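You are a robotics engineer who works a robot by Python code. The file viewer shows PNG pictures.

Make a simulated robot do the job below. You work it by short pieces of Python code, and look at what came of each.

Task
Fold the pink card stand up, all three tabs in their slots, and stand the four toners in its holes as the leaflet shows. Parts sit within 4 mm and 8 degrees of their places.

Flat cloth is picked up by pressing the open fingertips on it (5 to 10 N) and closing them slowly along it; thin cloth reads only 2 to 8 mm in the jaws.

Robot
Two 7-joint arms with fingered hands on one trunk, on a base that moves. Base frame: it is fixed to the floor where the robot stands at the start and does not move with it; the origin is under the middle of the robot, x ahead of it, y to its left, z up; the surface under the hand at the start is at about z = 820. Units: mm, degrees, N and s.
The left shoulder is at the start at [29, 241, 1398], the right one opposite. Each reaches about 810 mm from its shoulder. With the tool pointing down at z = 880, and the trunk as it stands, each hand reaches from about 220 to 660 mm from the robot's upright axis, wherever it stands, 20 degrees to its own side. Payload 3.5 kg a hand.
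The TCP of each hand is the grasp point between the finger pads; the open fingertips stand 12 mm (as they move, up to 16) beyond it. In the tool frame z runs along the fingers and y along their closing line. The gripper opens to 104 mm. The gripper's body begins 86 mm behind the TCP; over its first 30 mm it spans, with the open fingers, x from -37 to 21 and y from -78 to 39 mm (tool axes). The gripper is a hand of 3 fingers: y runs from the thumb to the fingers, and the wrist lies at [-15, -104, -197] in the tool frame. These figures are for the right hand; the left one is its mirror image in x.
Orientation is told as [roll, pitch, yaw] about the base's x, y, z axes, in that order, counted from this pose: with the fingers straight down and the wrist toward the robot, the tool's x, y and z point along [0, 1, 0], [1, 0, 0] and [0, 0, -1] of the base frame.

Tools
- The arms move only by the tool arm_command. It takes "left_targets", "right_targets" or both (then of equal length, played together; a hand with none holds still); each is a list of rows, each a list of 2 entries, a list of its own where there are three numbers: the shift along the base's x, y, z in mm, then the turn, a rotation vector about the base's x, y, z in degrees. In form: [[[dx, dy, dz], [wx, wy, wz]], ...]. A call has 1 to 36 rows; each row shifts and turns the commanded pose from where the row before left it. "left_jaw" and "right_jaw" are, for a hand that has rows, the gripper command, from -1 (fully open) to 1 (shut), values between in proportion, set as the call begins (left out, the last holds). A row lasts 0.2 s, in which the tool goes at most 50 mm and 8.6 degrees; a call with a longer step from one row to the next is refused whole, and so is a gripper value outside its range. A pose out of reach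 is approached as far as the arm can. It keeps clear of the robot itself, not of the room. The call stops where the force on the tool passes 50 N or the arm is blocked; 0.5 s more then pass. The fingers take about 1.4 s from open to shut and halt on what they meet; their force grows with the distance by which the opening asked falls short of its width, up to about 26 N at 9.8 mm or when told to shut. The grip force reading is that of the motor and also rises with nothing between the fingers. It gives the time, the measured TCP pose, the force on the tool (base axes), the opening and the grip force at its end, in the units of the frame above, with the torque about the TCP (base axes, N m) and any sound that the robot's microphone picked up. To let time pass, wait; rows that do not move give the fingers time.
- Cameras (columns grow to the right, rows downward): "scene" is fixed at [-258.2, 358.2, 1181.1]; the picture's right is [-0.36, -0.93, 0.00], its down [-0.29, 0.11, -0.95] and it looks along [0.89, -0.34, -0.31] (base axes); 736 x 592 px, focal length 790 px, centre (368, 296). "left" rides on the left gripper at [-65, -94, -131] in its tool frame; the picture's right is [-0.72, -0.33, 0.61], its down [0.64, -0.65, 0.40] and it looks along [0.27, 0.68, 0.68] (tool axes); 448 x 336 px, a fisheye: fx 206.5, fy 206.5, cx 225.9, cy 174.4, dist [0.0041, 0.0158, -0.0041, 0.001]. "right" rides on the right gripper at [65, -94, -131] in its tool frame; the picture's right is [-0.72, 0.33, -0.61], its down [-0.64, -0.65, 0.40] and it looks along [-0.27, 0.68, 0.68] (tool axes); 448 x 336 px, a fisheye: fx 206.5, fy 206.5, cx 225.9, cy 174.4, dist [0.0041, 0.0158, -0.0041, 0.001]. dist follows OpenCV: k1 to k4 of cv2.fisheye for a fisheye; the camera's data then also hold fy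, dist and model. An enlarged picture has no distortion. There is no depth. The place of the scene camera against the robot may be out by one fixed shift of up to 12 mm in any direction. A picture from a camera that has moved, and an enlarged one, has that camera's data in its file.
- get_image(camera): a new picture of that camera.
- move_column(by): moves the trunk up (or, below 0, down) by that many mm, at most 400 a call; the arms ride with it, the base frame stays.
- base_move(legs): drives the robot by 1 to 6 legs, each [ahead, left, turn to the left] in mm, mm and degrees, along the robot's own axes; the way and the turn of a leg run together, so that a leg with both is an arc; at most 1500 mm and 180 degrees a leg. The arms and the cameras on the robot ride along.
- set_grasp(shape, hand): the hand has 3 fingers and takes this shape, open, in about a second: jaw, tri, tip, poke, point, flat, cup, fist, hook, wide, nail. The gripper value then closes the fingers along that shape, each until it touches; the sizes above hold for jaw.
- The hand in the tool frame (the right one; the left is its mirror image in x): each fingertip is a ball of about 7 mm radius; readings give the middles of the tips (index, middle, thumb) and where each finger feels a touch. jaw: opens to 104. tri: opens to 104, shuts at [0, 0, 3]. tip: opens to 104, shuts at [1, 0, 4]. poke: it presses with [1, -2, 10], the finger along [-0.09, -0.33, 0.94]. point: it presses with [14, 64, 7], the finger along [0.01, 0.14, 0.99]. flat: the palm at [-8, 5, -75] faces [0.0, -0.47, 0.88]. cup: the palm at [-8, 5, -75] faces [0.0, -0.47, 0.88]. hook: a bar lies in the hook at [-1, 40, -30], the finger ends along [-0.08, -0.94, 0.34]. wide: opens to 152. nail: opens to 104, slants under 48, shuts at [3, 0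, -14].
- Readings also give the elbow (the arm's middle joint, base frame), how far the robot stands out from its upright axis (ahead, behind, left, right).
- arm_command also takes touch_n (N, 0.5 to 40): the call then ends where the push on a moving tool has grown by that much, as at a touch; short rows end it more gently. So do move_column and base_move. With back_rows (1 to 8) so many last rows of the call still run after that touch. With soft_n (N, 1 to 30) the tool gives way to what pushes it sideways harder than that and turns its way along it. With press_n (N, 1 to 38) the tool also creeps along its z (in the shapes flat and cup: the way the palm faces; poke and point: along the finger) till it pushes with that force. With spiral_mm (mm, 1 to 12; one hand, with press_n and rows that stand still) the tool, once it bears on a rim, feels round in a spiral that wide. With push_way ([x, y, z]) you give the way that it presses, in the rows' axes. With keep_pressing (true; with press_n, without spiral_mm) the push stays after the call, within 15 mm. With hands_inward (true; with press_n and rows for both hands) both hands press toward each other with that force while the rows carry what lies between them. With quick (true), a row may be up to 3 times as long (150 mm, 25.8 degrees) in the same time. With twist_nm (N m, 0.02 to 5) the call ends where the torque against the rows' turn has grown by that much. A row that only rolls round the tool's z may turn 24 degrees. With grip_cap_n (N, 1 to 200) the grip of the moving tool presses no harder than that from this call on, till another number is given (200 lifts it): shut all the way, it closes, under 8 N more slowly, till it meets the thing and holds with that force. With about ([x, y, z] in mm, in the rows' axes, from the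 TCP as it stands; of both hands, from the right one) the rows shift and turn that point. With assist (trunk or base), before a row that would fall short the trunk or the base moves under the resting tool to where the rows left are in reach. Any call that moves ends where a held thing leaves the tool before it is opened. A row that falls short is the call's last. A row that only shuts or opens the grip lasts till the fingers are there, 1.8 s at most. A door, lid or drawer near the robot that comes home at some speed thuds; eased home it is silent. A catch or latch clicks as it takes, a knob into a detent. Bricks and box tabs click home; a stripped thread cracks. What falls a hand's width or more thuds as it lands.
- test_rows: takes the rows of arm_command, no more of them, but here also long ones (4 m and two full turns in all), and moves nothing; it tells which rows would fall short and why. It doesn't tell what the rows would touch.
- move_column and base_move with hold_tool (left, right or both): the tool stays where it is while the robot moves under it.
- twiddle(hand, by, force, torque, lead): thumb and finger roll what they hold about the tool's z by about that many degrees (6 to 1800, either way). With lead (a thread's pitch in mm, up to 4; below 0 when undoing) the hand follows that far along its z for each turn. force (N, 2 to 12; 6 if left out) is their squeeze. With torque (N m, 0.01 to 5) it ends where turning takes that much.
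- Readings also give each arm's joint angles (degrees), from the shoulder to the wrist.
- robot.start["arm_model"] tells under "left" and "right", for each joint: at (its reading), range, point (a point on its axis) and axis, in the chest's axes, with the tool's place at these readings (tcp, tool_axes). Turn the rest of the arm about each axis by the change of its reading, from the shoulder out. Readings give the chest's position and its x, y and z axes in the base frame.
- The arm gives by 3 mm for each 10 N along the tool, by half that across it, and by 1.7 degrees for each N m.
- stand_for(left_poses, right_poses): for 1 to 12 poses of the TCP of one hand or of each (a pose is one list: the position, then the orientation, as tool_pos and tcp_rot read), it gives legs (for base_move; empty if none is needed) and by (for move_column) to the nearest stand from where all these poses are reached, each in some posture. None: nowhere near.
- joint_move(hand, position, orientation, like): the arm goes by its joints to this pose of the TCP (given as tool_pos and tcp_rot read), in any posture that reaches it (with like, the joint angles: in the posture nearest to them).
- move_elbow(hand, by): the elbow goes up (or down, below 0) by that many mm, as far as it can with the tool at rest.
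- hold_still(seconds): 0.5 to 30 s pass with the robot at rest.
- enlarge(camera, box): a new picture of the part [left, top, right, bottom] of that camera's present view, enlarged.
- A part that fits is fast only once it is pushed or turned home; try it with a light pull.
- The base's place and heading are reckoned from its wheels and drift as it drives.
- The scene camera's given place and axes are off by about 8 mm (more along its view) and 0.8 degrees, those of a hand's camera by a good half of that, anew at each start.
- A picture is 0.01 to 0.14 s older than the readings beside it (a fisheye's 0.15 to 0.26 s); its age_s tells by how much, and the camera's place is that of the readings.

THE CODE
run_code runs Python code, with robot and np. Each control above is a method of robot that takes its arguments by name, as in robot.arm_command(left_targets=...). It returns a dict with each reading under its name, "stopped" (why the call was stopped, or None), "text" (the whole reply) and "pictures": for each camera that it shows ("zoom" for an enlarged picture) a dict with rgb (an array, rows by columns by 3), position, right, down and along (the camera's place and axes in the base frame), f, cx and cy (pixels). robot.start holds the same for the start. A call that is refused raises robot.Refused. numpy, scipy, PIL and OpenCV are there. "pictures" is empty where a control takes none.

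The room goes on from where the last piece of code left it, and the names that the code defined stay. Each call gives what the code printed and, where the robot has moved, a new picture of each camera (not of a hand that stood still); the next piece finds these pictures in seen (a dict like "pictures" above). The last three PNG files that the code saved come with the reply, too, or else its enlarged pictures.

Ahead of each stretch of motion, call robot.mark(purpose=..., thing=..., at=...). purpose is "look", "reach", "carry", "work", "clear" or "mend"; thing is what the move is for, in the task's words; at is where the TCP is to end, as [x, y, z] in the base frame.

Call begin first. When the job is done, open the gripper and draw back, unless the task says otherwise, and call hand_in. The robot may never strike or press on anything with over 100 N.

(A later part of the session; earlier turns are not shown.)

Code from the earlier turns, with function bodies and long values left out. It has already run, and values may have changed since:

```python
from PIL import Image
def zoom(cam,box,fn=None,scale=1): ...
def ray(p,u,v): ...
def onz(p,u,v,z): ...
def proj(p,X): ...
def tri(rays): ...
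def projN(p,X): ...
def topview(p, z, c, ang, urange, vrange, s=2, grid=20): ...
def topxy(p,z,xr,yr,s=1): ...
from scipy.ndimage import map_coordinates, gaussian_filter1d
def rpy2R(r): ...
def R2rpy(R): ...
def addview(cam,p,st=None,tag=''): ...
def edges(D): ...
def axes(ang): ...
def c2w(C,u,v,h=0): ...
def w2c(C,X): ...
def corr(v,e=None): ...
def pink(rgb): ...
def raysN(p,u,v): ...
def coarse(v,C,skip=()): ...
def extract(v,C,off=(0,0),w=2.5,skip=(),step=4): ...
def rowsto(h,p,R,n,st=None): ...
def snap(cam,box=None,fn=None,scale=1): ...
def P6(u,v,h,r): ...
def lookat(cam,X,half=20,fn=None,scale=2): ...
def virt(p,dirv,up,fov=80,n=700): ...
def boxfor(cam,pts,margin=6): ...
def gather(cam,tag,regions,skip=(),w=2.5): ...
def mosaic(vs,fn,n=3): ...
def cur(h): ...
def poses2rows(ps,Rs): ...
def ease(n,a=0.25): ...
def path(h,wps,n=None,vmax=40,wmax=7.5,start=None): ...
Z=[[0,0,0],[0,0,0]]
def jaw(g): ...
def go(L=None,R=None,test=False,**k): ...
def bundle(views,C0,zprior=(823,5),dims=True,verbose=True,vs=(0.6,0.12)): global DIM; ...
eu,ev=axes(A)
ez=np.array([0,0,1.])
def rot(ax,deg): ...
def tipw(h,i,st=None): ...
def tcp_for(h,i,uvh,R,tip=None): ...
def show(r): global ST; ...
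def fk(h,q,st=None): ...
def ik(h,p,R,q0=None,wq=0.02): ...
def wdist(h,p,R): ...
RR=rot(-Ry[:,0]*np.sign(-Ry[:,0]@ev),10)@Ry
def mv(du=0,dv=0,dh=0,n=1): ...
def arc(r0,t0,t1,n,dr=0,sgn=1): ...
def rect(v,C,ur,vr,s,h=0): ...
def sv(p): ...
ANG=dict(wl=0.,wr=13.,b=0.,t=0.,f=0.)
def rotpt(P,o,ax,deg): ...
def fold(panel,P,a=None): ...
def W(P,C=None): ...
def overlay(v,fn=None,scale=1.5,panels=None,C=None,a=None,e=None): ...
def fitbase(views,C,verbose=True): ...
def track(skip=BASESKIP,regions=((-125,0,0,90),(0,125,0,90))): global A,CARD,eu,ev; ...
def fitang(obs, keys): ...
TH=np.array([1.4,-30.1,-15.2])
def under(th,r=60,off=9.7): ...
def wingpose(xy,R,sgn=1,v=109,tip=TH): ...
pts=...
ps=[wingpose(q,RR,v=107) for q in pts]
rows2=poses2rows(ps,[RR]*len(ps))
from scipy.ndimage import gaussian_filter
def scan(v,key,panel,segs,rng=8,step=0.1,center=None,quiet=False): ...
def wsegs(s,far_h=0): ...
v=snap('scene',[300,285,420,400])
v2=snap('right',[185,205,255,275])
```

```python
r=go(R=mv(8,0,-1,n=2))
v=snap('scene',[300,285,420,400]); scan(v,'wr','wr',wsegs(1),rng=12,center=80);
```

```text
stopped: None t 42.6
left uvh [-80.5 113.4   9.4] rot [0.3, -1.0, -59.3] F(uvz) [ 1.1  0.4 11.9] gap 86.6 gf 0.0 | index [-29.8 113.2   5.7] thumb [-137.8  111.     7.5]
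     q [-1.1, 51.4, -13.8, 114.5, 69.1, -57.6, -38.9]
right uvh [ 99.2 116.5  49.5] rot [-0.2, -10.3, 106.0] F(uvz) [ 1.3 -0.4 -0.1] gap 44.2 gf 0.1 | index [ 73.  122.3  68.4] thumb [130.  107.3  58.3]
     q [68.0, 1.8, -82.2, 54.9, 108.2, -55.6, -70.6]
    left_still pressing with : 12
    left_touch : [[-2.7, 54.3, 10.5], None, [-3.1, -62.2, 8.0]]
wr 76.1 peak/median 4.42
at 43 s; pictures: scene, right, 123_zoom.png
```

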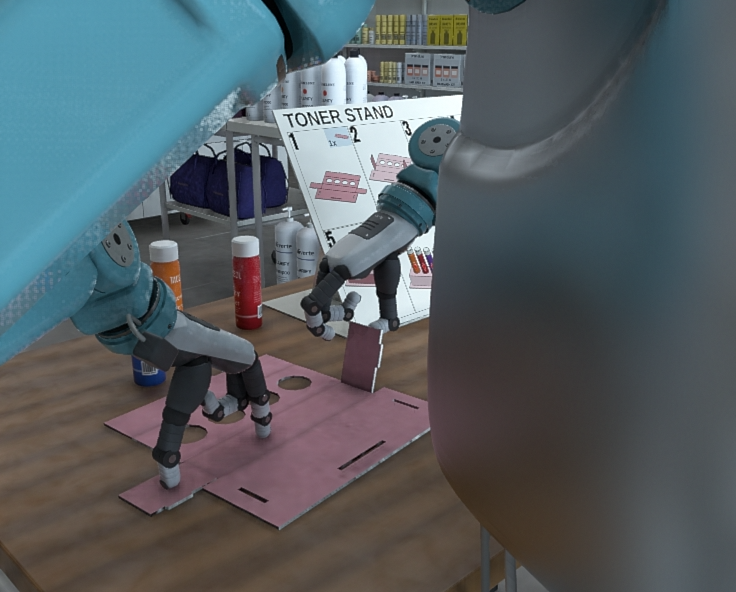

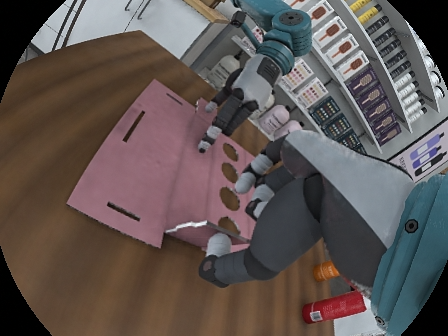

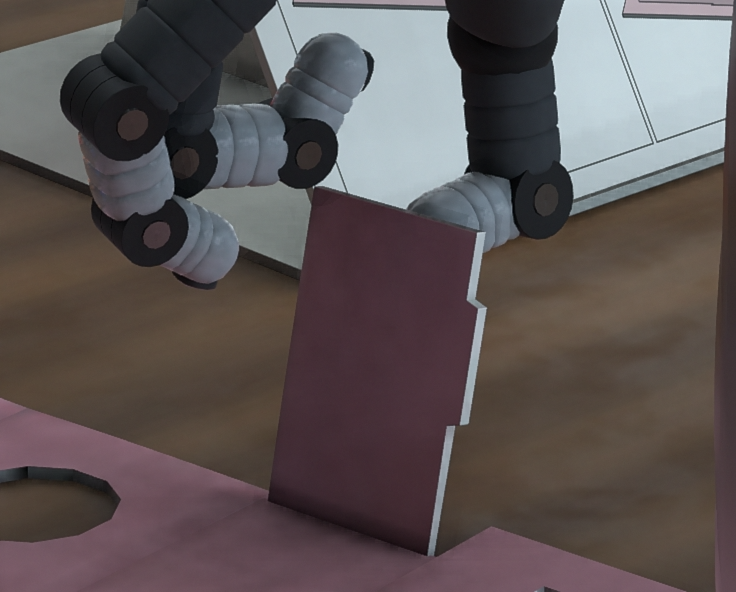

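```python
CMD={'right':None}
def arcrows(ths,R,sgn=1,v=107,tip=TH,r=60,off=9.7,start=None):
    ps=[wingpose(under(t,r,off),R,sgn,v,tip) for t in ths]
    if start is not None: ps=[start]+ps
    return poses2rows(ps,[R]*len(ps)),ps[-1]
pc=ps[-1]+21*eu-1*ez   # commanded pose now
rows,pc=arcrows([70,64,59,56],RR,start=pc)
r=go(R=rows)
v=snap('scene',[300,285,430,400]); scan(v,'wr','wr',wsegs(1),rng=14,center=66); overlay(v,'a.png');
```

```text
stopped: None t 45.8
left uvh [-80.6 113.3   9.4] rot [0.3, -1.0, -59.3] F(uvz) [-0.2  1.5 11.5] gap 85.4 gf 0.1 | index [-30.9 113.4   7.1] thumb [-137.8  110.9    7.5]
     q [-1.1, 51.4, -13.8, 114.5, 69.0, -57.6, -38.8]
right uvh [115.3 114.8  35.8] rot [-0.2, -10.3, 105.9] F(uvz) [-0.1  0.8  0.4] gap 44.2 gf 0.1 | index [ 89.2 120.7  54.7] thumb [146.1 105.6  44.6]
     q [66.5, 1.9, -81.0, 51.2, 108.8, -56.9, -75.0]
    left_still pressing with : 12
    left_touch : [[-3.3, 55.4, 10.0], None, [-3.1, -62.2, 8.4]]
wr 64.9 peak/median 2.56
at 46 s; pictures: scene, right, a.png
```

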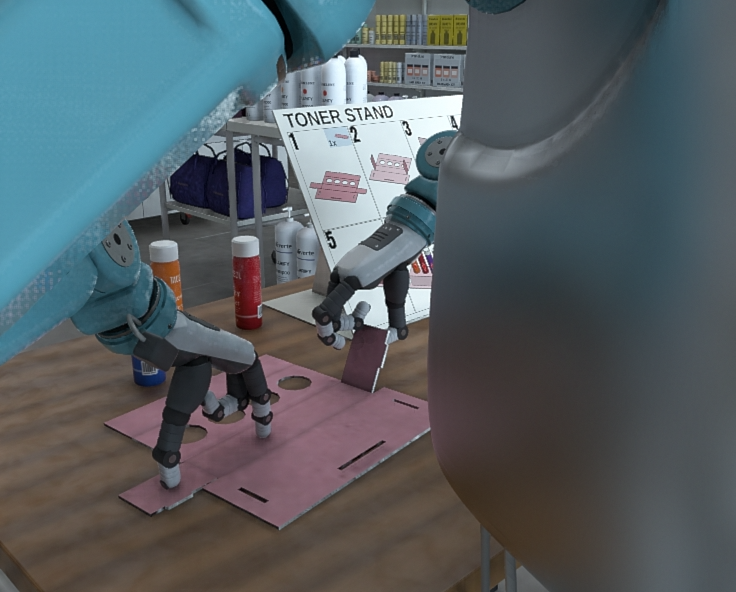

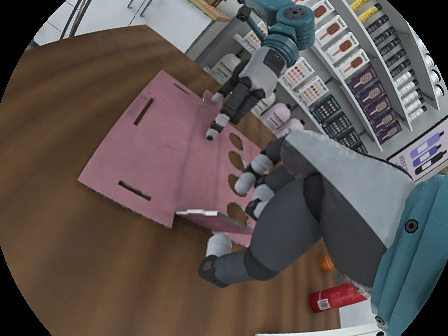

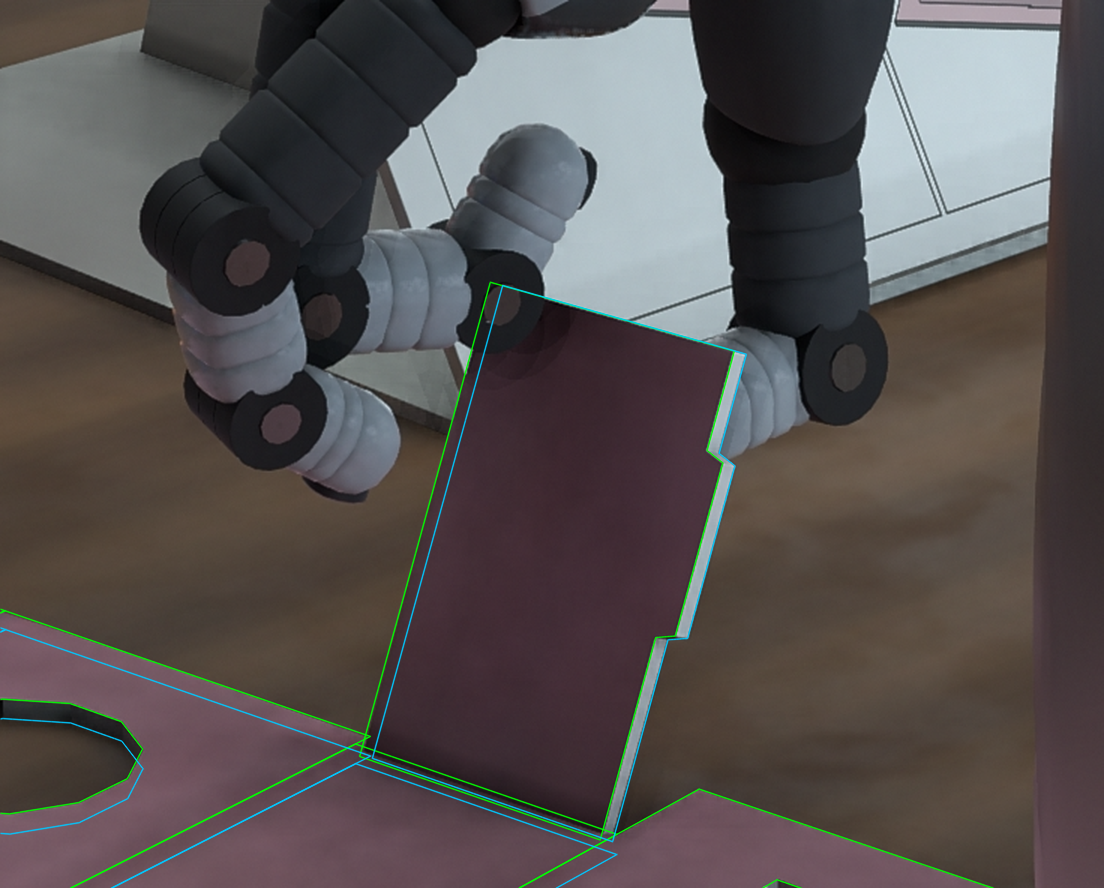

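```python
v2=snap('right',[195,165,295,275],'b.png',2)
rows,pc=arcrows([61,69,79,89,99,107,113,116],RR,start=pc)
robot.mark(purpose='work',thing='pink card stand: crease the right side flap',at=pc.tolist())
r=go(R=rows,touch_n=8)
v=snap('scene',[285,285,420,400]); scan(v,'wr','wr',wsegs(1),rng=10,center=116); overlay(v,'a.png');
```

```text
stopped: None t 51.1
left uvh [-80.4 113.5   9.4] rot [0.4, -1.1, -59.2] F(uvz) [ 1.9  0.5 12. ] gap 85.3 gf 0.0 | index [-31.1 112.4   5.3] thumb [-137.7  110.8    6.6]
     q [-1.1, 51.3, -13.8, 114.4, 69.0, -57.5, -38.8]
right uvh [ 55.2 115.8  48.2] rot [-0.2, -10.3, 105.9] F(uvz) [0.3 0.3 0.5] gap 44.2 gf 0.1 | index [ 29.1 121.7  67.1] thumb [ 86.1 106.6  57. ]
     q [67.8, -2.3, -84.6, 55.5, 106.2, -52.0, -65.9]
    left_still pressing with : 12
    left_touch : [[-3.5, 54.5, 10.5], None, [-2.2, -61.8, 7.9]]
    right_touch : [None, None, [6.9, -24.5, -8.2]]
wr 117.7 peak/median 4.08
at 51 s; pictures: scene, right, b.png, a.png
```

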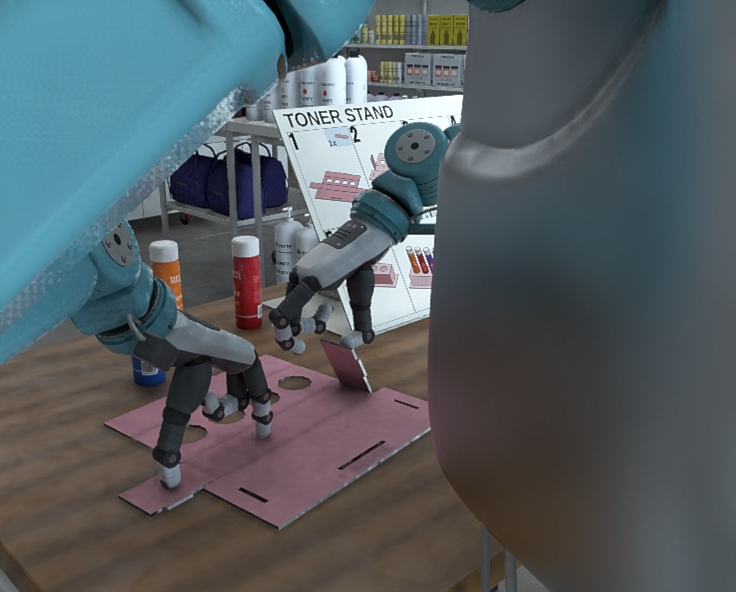

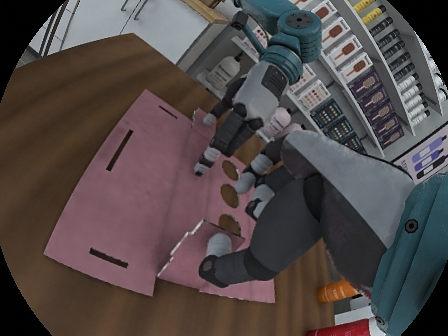

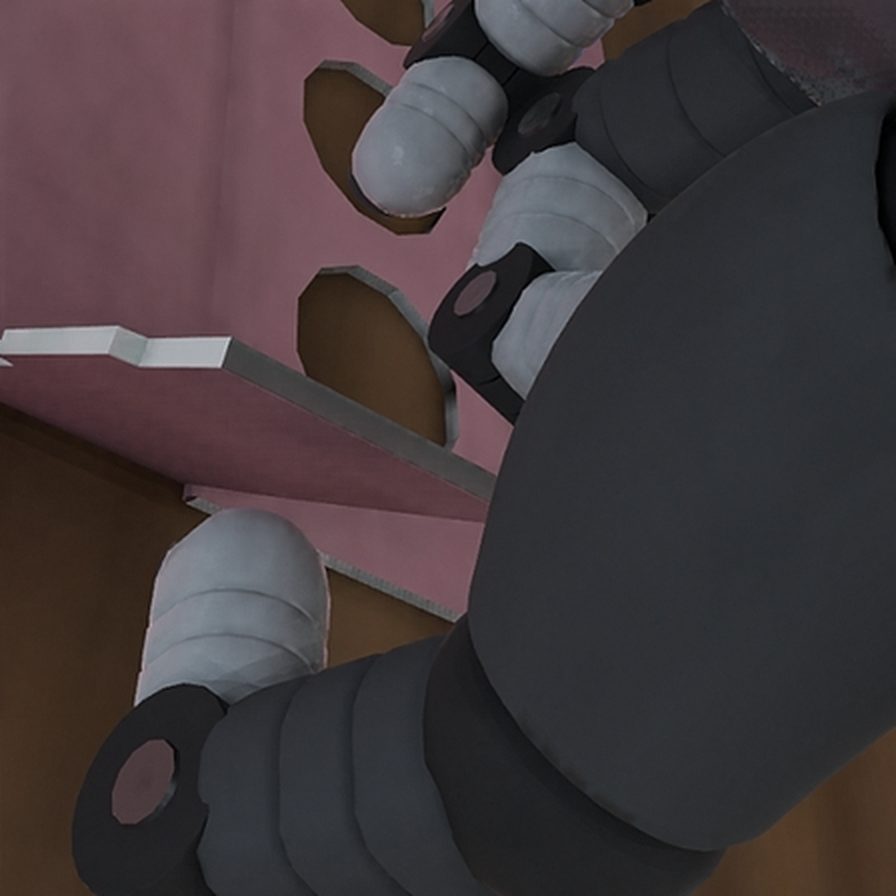

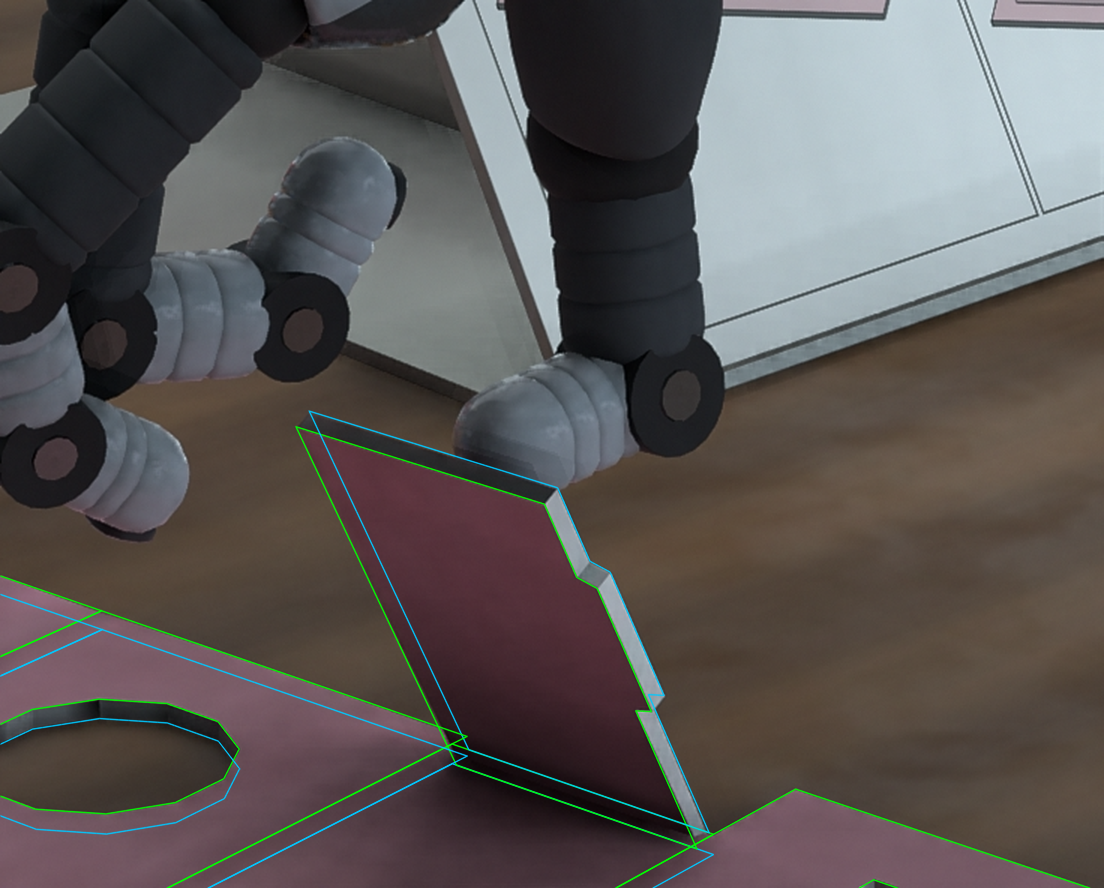

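```python
rows,pc=arcrows([117.2,117.2,117.2,113,106,98,91,85,82],RR,start=pc)
r=go(R=rows)
v=snap('scene',[300,285,420,400]); scan(v,'wr','wr',wsegs(1),rng=10,center=88); overlay(v,'a.png');
```

```text
stopped: None t 55.5
left uvh [-80.2 113.4   9.5] rot [0.4, -1.1, -59.2] F(uvz) [ 0.3  1.  12.8] gap 85.2 gf 0.0 | index [-30.4 113.    6.5] thumb [-136.3  110.6    7.2]
     q [-1.1, 51.3, -13.8, 114.4, 68.9, -57.5, -38.6]
right uvh [ 91.9 116.1  47.6] rot [-0.2, -10.3, 105.9] F(uvz) [ 0.5  0.1 -0.1] gap 44.2 gf 0.1 | index [ 65.8 122.   66.5] thumb [122.7 106.9  56.4]
     q [67.5, 1.2, -82.3, 55.0, 107.4, -55.0, -69.8]
    left_still pressing with : 12
    left_touch : [[-2.9, 55.2, 10.9], None, [-1.7, -61.8, 7.8]]
wr 86.0 peak/median 3.72
at 56 s; pictures: scene, right, a.png
```

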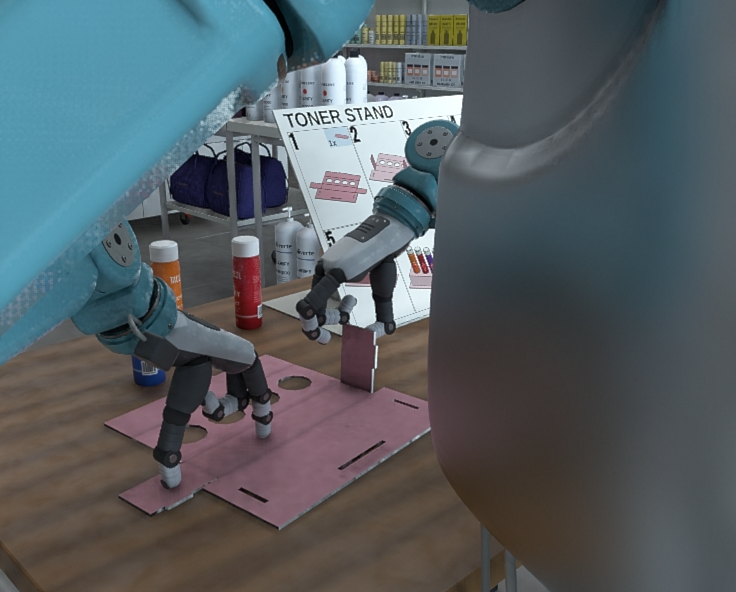

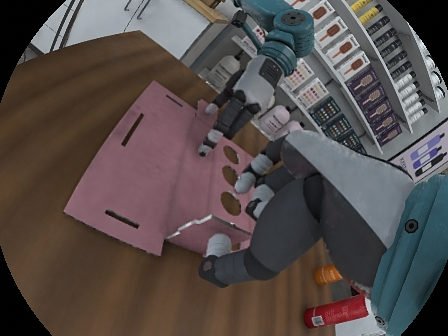

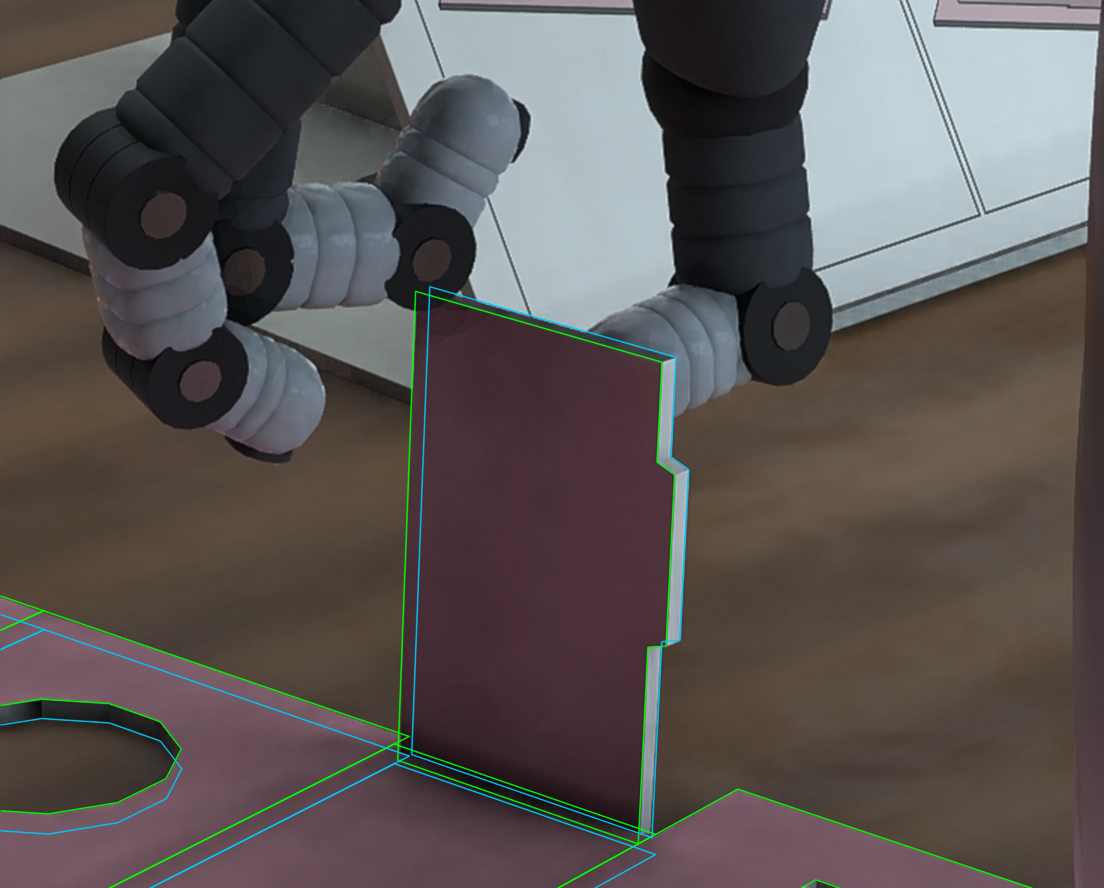

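```python
v=snap('scene',[300,285,420,400]); scan(v,'wr','wr',wsegs(1),rng=4)
rows,pc=arcrows([88,97,106,114,119,121.3],RR,start=pc)
robot.mark(purpose='work',thing='pink card stand: crease the right side flap',at=pc.tolist())
r=go(R=rows)
v=snap('scene',[285,285,420,400]); scan(v,'wr','wr',wsegs(1),rng=6,center=123);
```

```text
wr 86.0 peak/median 2.49
stopped: None t 59.5
left uvh [-80.3 113.4   9.4] rot [0.3, -1.1, -59.3] F(uvz) [ 0.4  0.5 12.4] gap 84.4 gf 0.0 | index [-29.8 113.3   6.4] thumb [-137.1  110.1    7.2]
     q [-1.2, 51.4, -13.7, 114.6, 68.9, -57.5, -38.6]
right uvh [ 50.3 115.8  46.5] rot [-0.2, -10.3, 105.9] F(uvz) [ 0.5 -0.5  0. ] gap 44.2 gf 0.1 | index [ 24.2 121.7  65.4] thumb [ 81.2 106.6  55.3]
     q [67.9, -3.0, -85.4, 55.1, 106.6, -51.3, -65.7]
    left_still pressing with : 12
    left_touch : [[-3.2, 54.9, 9.6], None, [-2.5, -61.6, 8.0]]
    right_touch : [None, None, [6.5, -24.6, -7.7]]
wr 123.6 peak/median 3.91
at 60 s; pictures: scene, right, 135_zoom.png, 137_zoom.png
```

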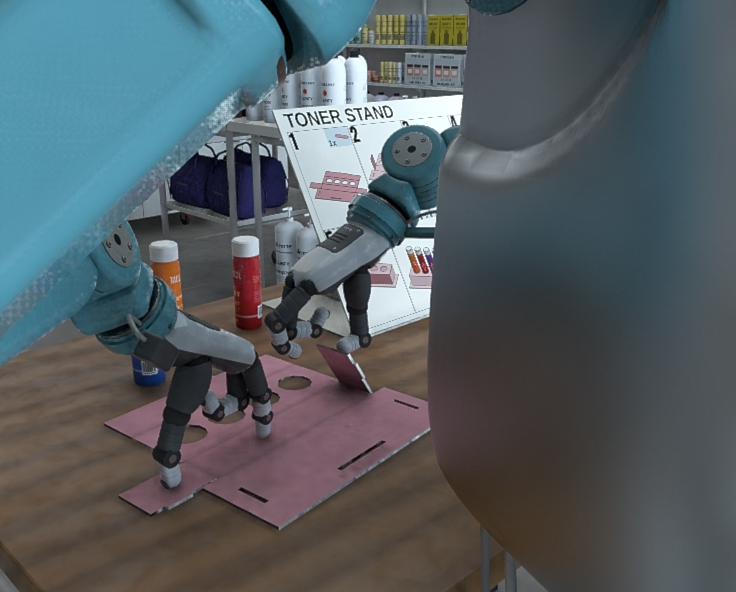

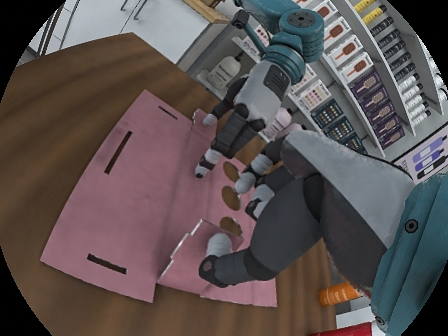

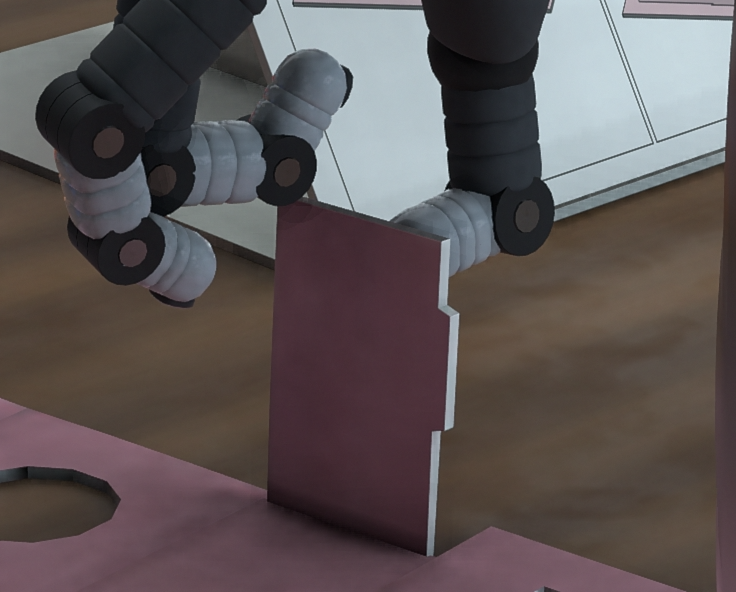

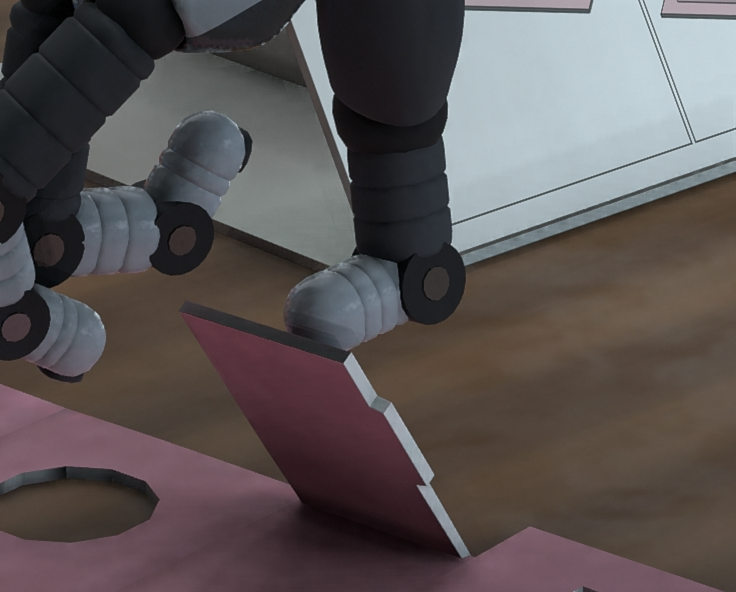

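```python
ps=[pc]+[wingpose(under(t,r_),RR,v=107) for t,r_ in((117,60),(110,61),(102,62),(95,63),(89,64),(85.5,65))]
pc=ps[-1]
r=go(R=poses2rows(ps,[RR]*len(ps)))
v=snap('scene',[300,285,420,400]); scan(v,'wr','wr',wsegs(1),rng=6,center=90); overlay(v,'a.png');
```

```text
stopped: None t 63.4
left uvh [-80.5 113.2   9.4] rot [0.3, -1.1, -59.1] F(uvz) [ 1.6 -0.1 11.7] gap 84.3 gf 0.0 | index [-30.  113.3   6.4] thumb [-136.3  110.7    7.1]
     q [-1.2, 51.4, -13.7, 114.6, 68.9, -57.6, -38.5]
right uvh [ 89.2 116.2  54.1] rot [-0.2, -10.3, 105.9] F(uvz) [0.8 0.5 0.2] gap 44.2 gf 0.0 | index [ 63.1 122.1  73. ] thumb [120.1 106.9  62.9]
     q [68.5, 1.2, -83.0, 56.2, 107.8, -54.6, -68.4]
    left_still pressing with : 12
    left_touch : [[-3.4, 55.3, 10.3], None, [-2.6, -61.8, 8.1]]
wr 93.5 peak/median 3.5
at 64 s; pictures: scene, right, a.png
```

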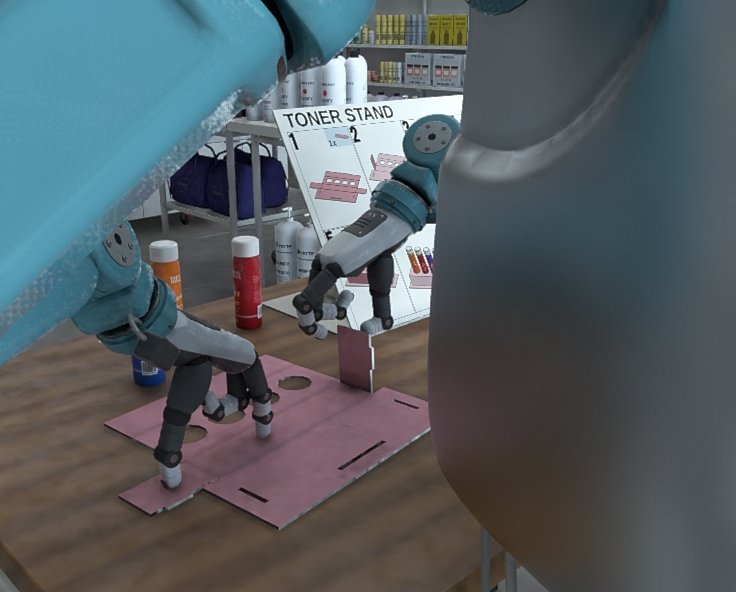

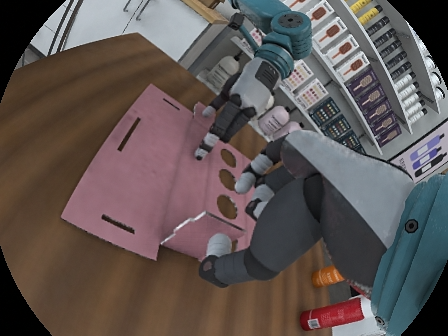

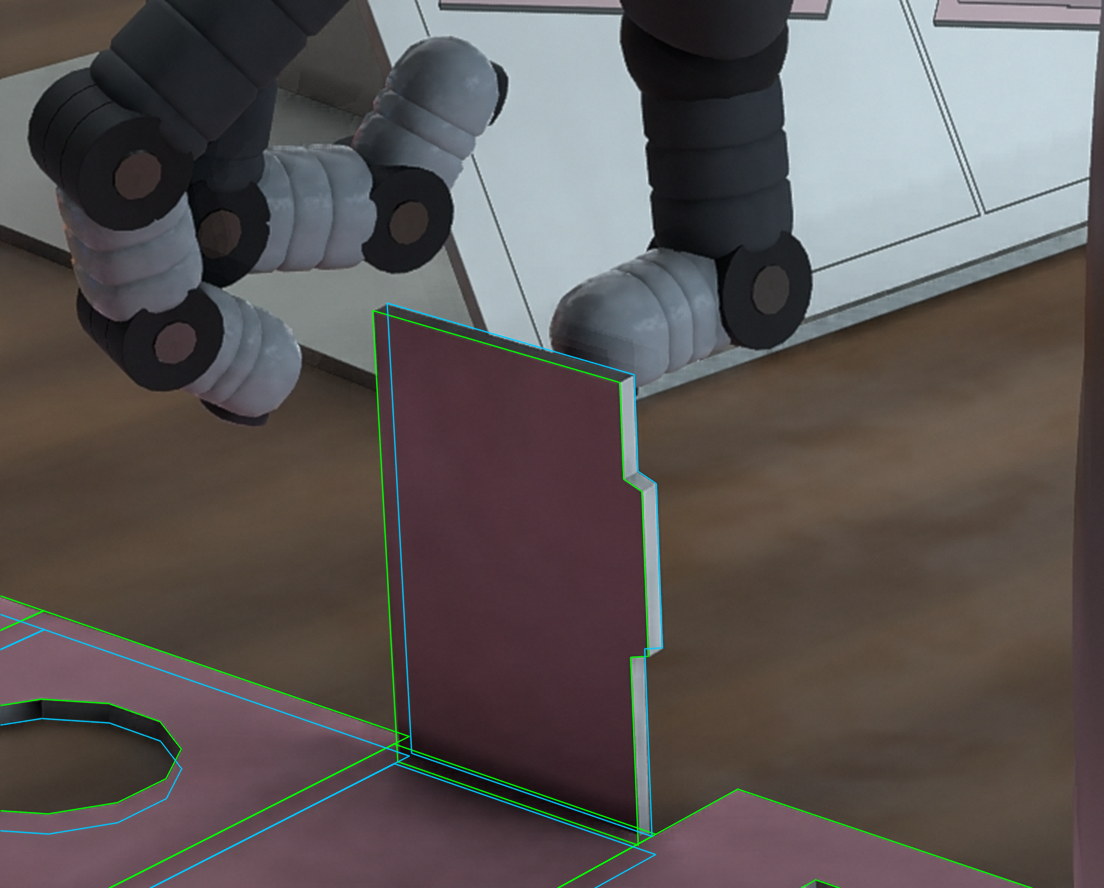

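```python
IX=np.array([0.9,29.7,-13.8])
def ixpose(xy,v=119): return wingpose(xy,RR,1,v,IX)
ps=[pc,ixpose((-34,73.5),121),ixpose((-24,72),120),ixpose((-17,66))]+[ixpose(under(t,r_,-9.0)) for t,r_ in((94,61),(87,60),(79,59),(71,59),(66,59),(63.5,59))]
pc=ps[-1]
robot.mark(purpose='mend',thing='pink card stand: set the right side flap upright',at=pc.tolist())
r=go(R=poses2rows(ps,[RR]*len(ps)),touch_n=8)
v=snap('scene',[320,285,440,400]); scan(v,'wr','wr',wsegs(1),rng=9,center=63); overlay(v,'a.png');
```

```text
stopped: None t 66.9
left uvh [-80.4 110.8   9.9] rot [0.3, -0.8, -59.2] F(uvz) [ 0.2  0.2 12.4] gap 83.3 gf 0.0 | index [-29.6 110.5   6.6] thumb [-136.3  108.4    7.9]
     q [-1.0, 51.4, -13.9, 114.6, 68.6, -57.8, -38.3]
right uvh [148.7 112.3  35.9] rot [-0.2, -10.3, 105.9] F(uvz) [-0.8  0.4  0.9] gap 44.2 gf 0.1 | index [122.6 118.1  54.8] thumb [179.6 103.   44.7]
     q [67.7, 5.1, -81.3, 50.7, 112.2, -58.9, -78.5]
    left_still pressing with : 12
    left_touch : [[-3.8, 55.7, 10.1], None, [-3.2, -61.2, 8.0]]
wr 64.9 peak/median 1.67
at 67 s; pictures: scene, right, a.png
```

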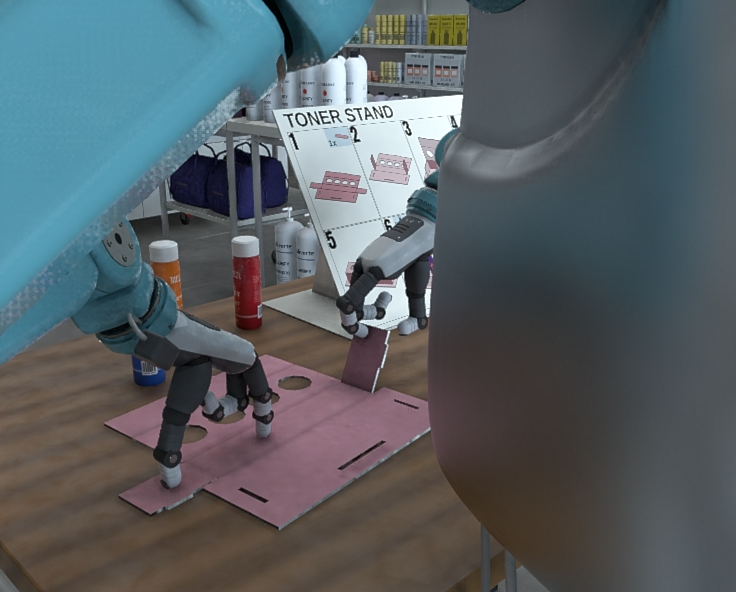

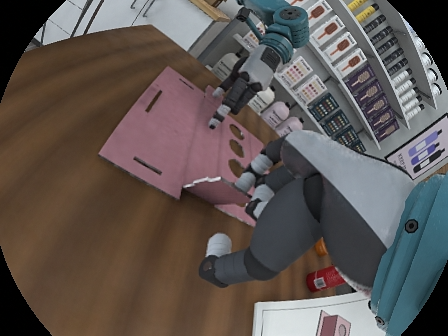

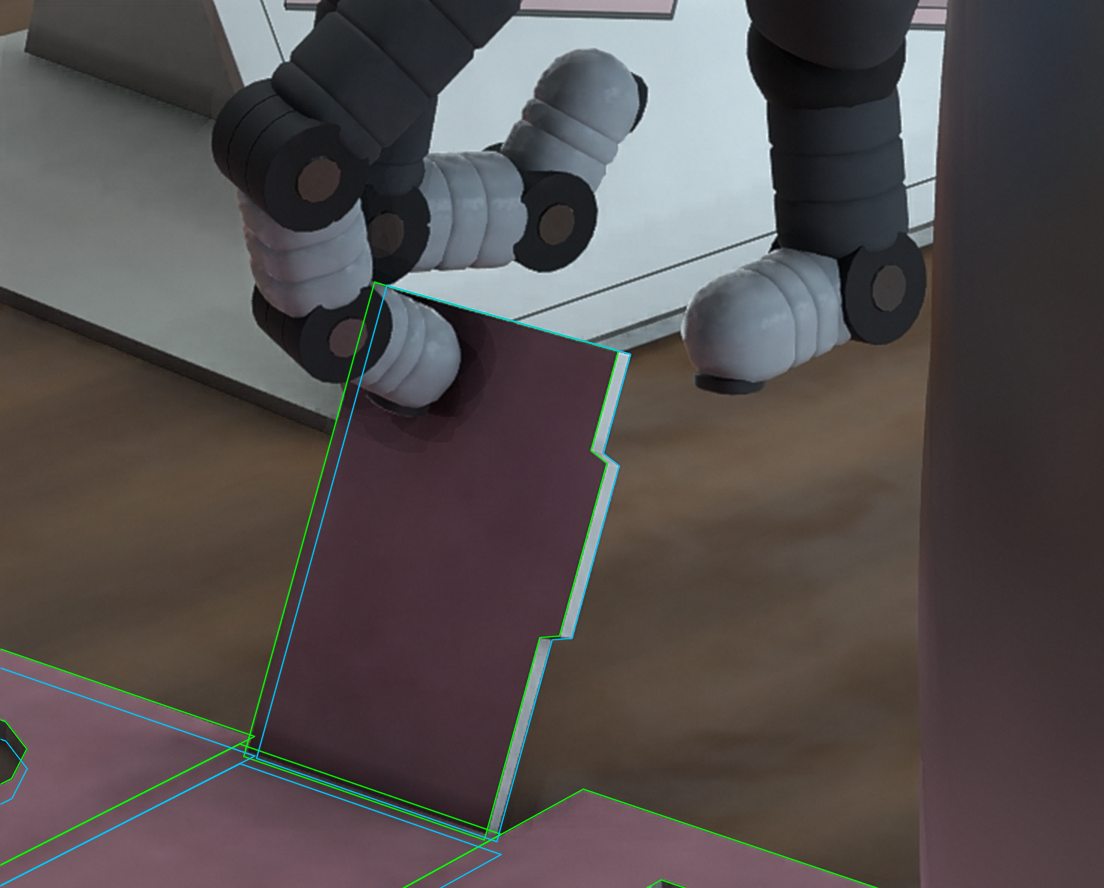

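```python
def wsegs2(s): return [((s*a,b,h),(s*c,d,h)) for h in(0,-3) for a,b,c,d in[(118,90.1,132,90.1),(136,87.1,157,87.1),(161,90.1,172,90.1)]]
scan(v,'wr','wr',wsegs2(1),rng=3,step=0.05)
ps=[pc]+[ixpose(under(t,59,-9.0)) for t in (61.2,59.3)]; pc=ps[-1]
r=go(R=poses2rows(ps,[RR]*len(ps)))
v=snap('scene',[345,315,420,400]); scan(v,'wr','wr',wsegs2(1),rng=4,center=60.5,step=0.05); overlay(v,'a.png');
```

```text
wr 64.9 peak/median 3.0
stopped: None t 69.9
left uvh [-78.9 112.4   9.8] rot [0.5, -1.0, -59.2] F(uvz) [ 0.9  0.1 11.6] gap 84.8 gf 0.0 | index [-28.7 111.5   7.2] thumb [-134.8  108.8    8. ]
     q [-1.2, 51.3, -13.8, 114.5, 68.8, -57.5, -38.6]
right uvh [154.1 113.1  35.5] rot [-0.2, -10.3, 106.0] F(uvz) [-0.2 -1.2  0. ] gap 44.2 gf 0.0 | index [128.  119.   54.4] thumb [185.  103.9  44.3]
     q [67.6, 5.2, -81.0, 50.0, 112.3, -59.5, -79.4]
    left_still pressing with : 12
    left_touch : [[-2.5, 55.7, 10.0], None, [-2.5, -61.1, 8.1]]
wr 60.05 peak/median 3.86
at 70 s; pictures: scene, right, a.png
```

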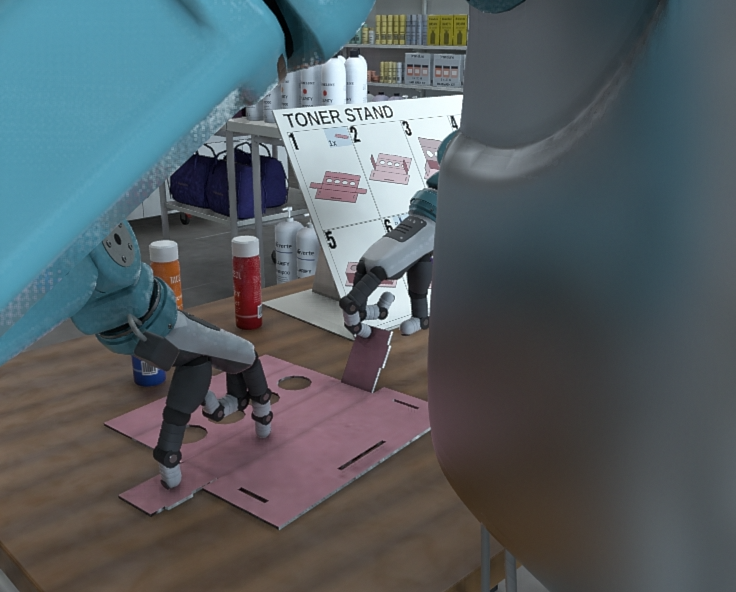

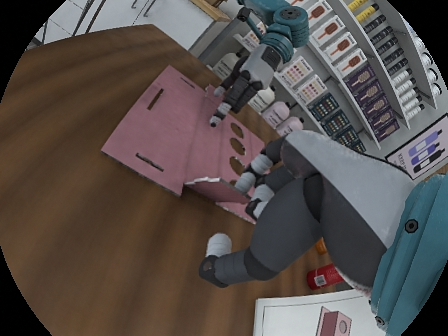

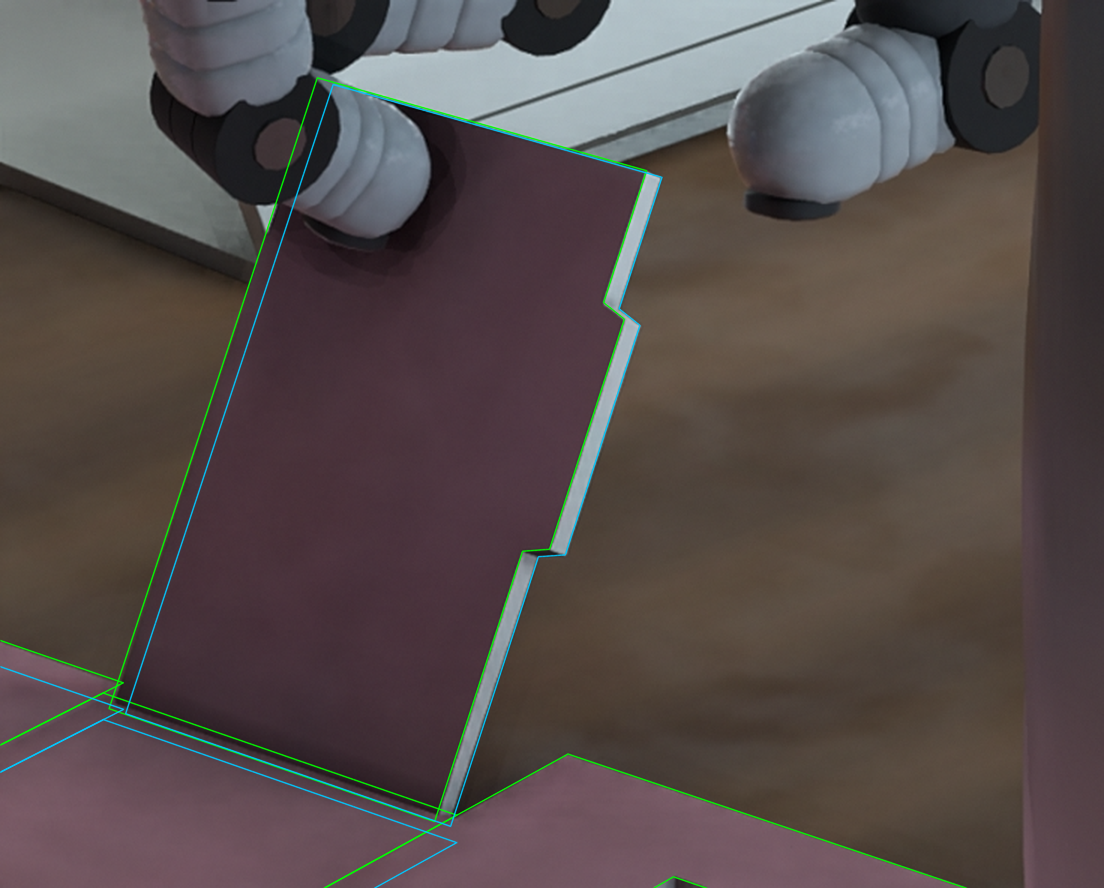

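```python
ps=[pc]+[ixpose(under(t,r_,-9.0)) for t,r_ in((63,59),(70,59),(78,60),(85,61),(91,62))]+[ixpose((-14,66)),ixpose((-18,74)),ixpose((-21,82))]; pc=ps[-1]
robot.mark(purpose='clear',thing='pink card stand: right side flap',at=pc.tolist())
r=go(R=poses2rows(ps,[RR]*len(ps)))
v=snap('scene',[320,310,420,400]); scan(v,'wr','wr',wsegs(1),rng=6,center=90,step=0.05); overlay(v,'a.png');
```

```text
stopped: None t 72.3
left uvh [-78.9 112.2   9.8] rot [0.3, -1.0, -59.1] F(uvz) [ 0.7 -0.  12.2] gap 84.5 gf 0.0 | index [-28.6 112.1   6.6] thumb [-135.4  110.3    7.9]
     q [-1.1, 51.3, -13.8, 114.5, 68.8, -57.6, -38.6]
right uvh [110.4 112.5  61.7] rot [-0.3, -10.1, 106.0] F(uvz) [-0.6 -1.  -0.2] gap 44.2 gf 0.0 | index [ 84.2 118.3  80.5] thumb [141.2 103.3  70.6]
     q [69.3, 4.4, -82.3, 58.4, 108.6, -56.1, -68.9]
    left_still pressing with : 12
    left_touch : [[-2.9, 55.4, 10.3], None, [-2.9, -60.9, 8.3]]
wr 84.1 peak/median 1.22
at 72 s; pictures: scene, right, a.png
```

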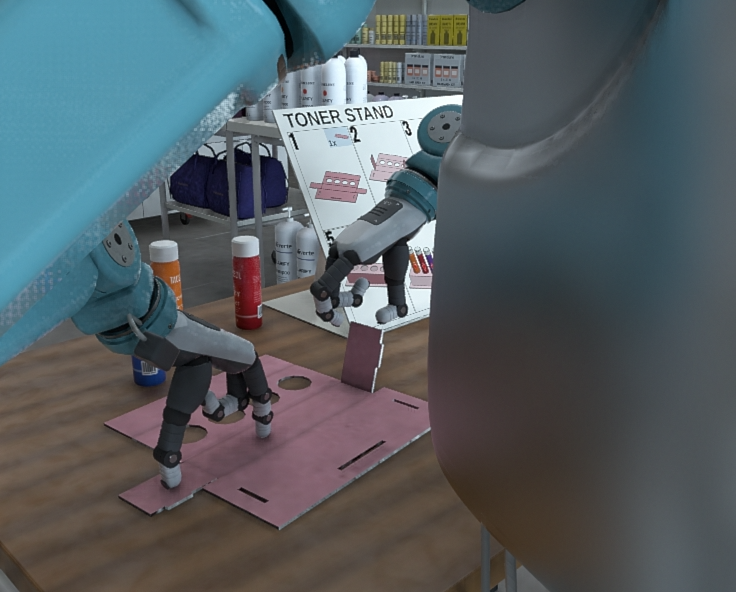

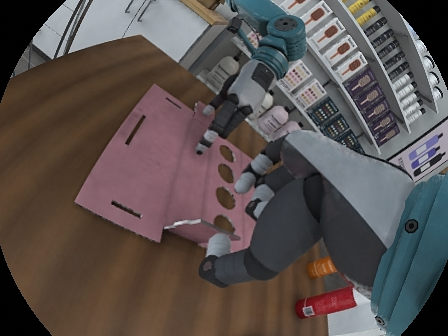

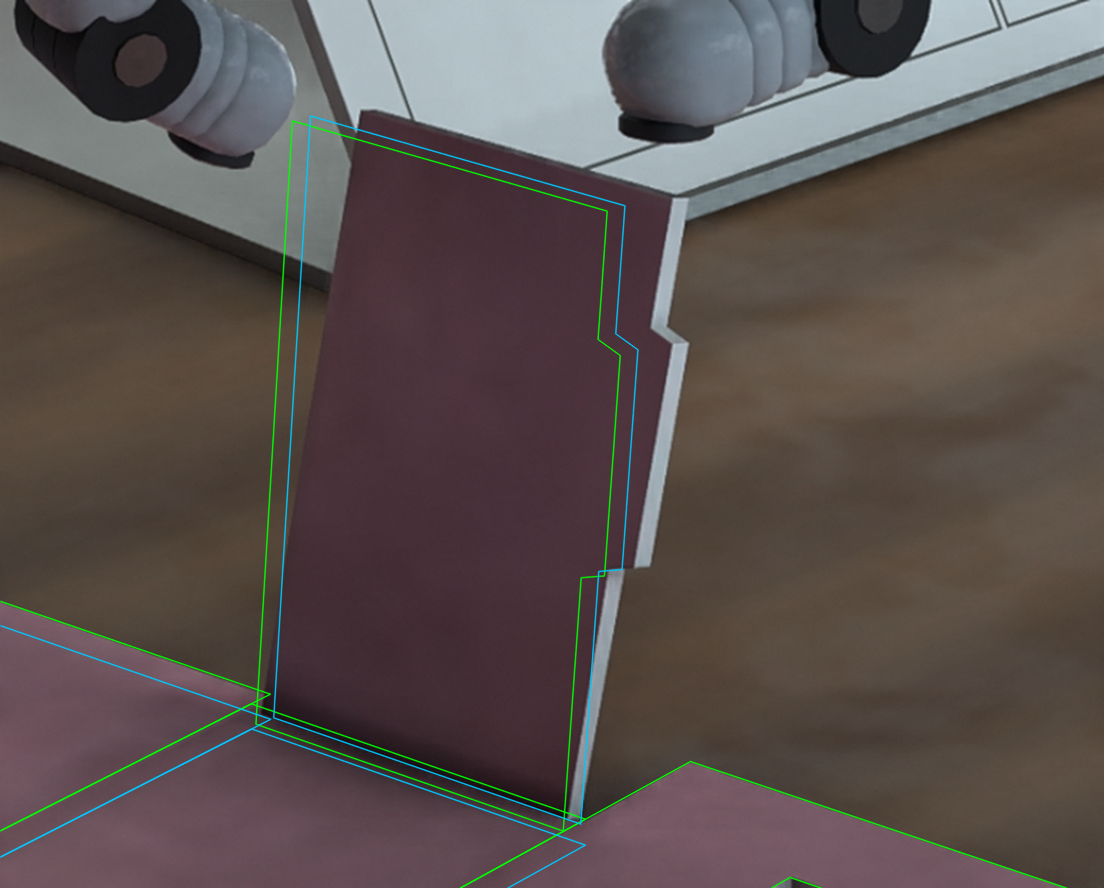

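```python
scan(v,'wr','wr',wsegs(1),rng=6,center=75,step=0.05)
ps=[pc]+[wingpose(under(t,r_),RR,v=107) for t,r_ in((66,73),(69,66),(75,62),(84,61),(93,60),(102,60),(109,60),(114,60),(117,60),(118,60))]; pc=ps[-1]
robot.mark(purpose='mend',thing='pink card stand: set the right side flap upright',at=pc.tolist())
r=go(R=poses2rows(ps,[RR]*len(ps)),touch_n=8)
v=snap('scene',[300,315,400,400]); scan(v,'wr','wr',wsegs(1),rng=6,center=120,step=0.05); overlay(v,'a.png');
```

```text
wr 74.45 peak/median 3.06
stopped: None t 76.1
left uvh [-79.2 112.2   9.7] rot [0.3, -1.0, -59.1] F(uvz) [ 0.5  0.2 12.1] gap 83.7 gf 0.1 | index [-29.4 111.8   6.1] thumb [-135.7  110.3    7.8]
     q [-1.2, 51.4, -13.7, 114.6, 68.8, -57.6, -38.5]
right uvh [ 53.8 115.9  47.9] rot [-0.2, -10.3, 106.0] F(uvz) [ 0.1 -0.1  0.5] gap 44.2 gf 0.1 | index [ 27.6 121.7  66.8] thumb [ 84.6 106.7  56.7]
     q [68.1, -2.5, -85.3, 55.4, 106.8, -51.5, -65.9]
    left_still pressing with : 12
    left_touch : [[-2.4, 55.7, 9.8], None, [-2.8, -61.2, 8.3]]
    right_touch : [None, None, [6.9, -24.6, -8.2]]
wr 120.05 peak/median 4.29
at 76 s; pictures: scene, right, a.png
```

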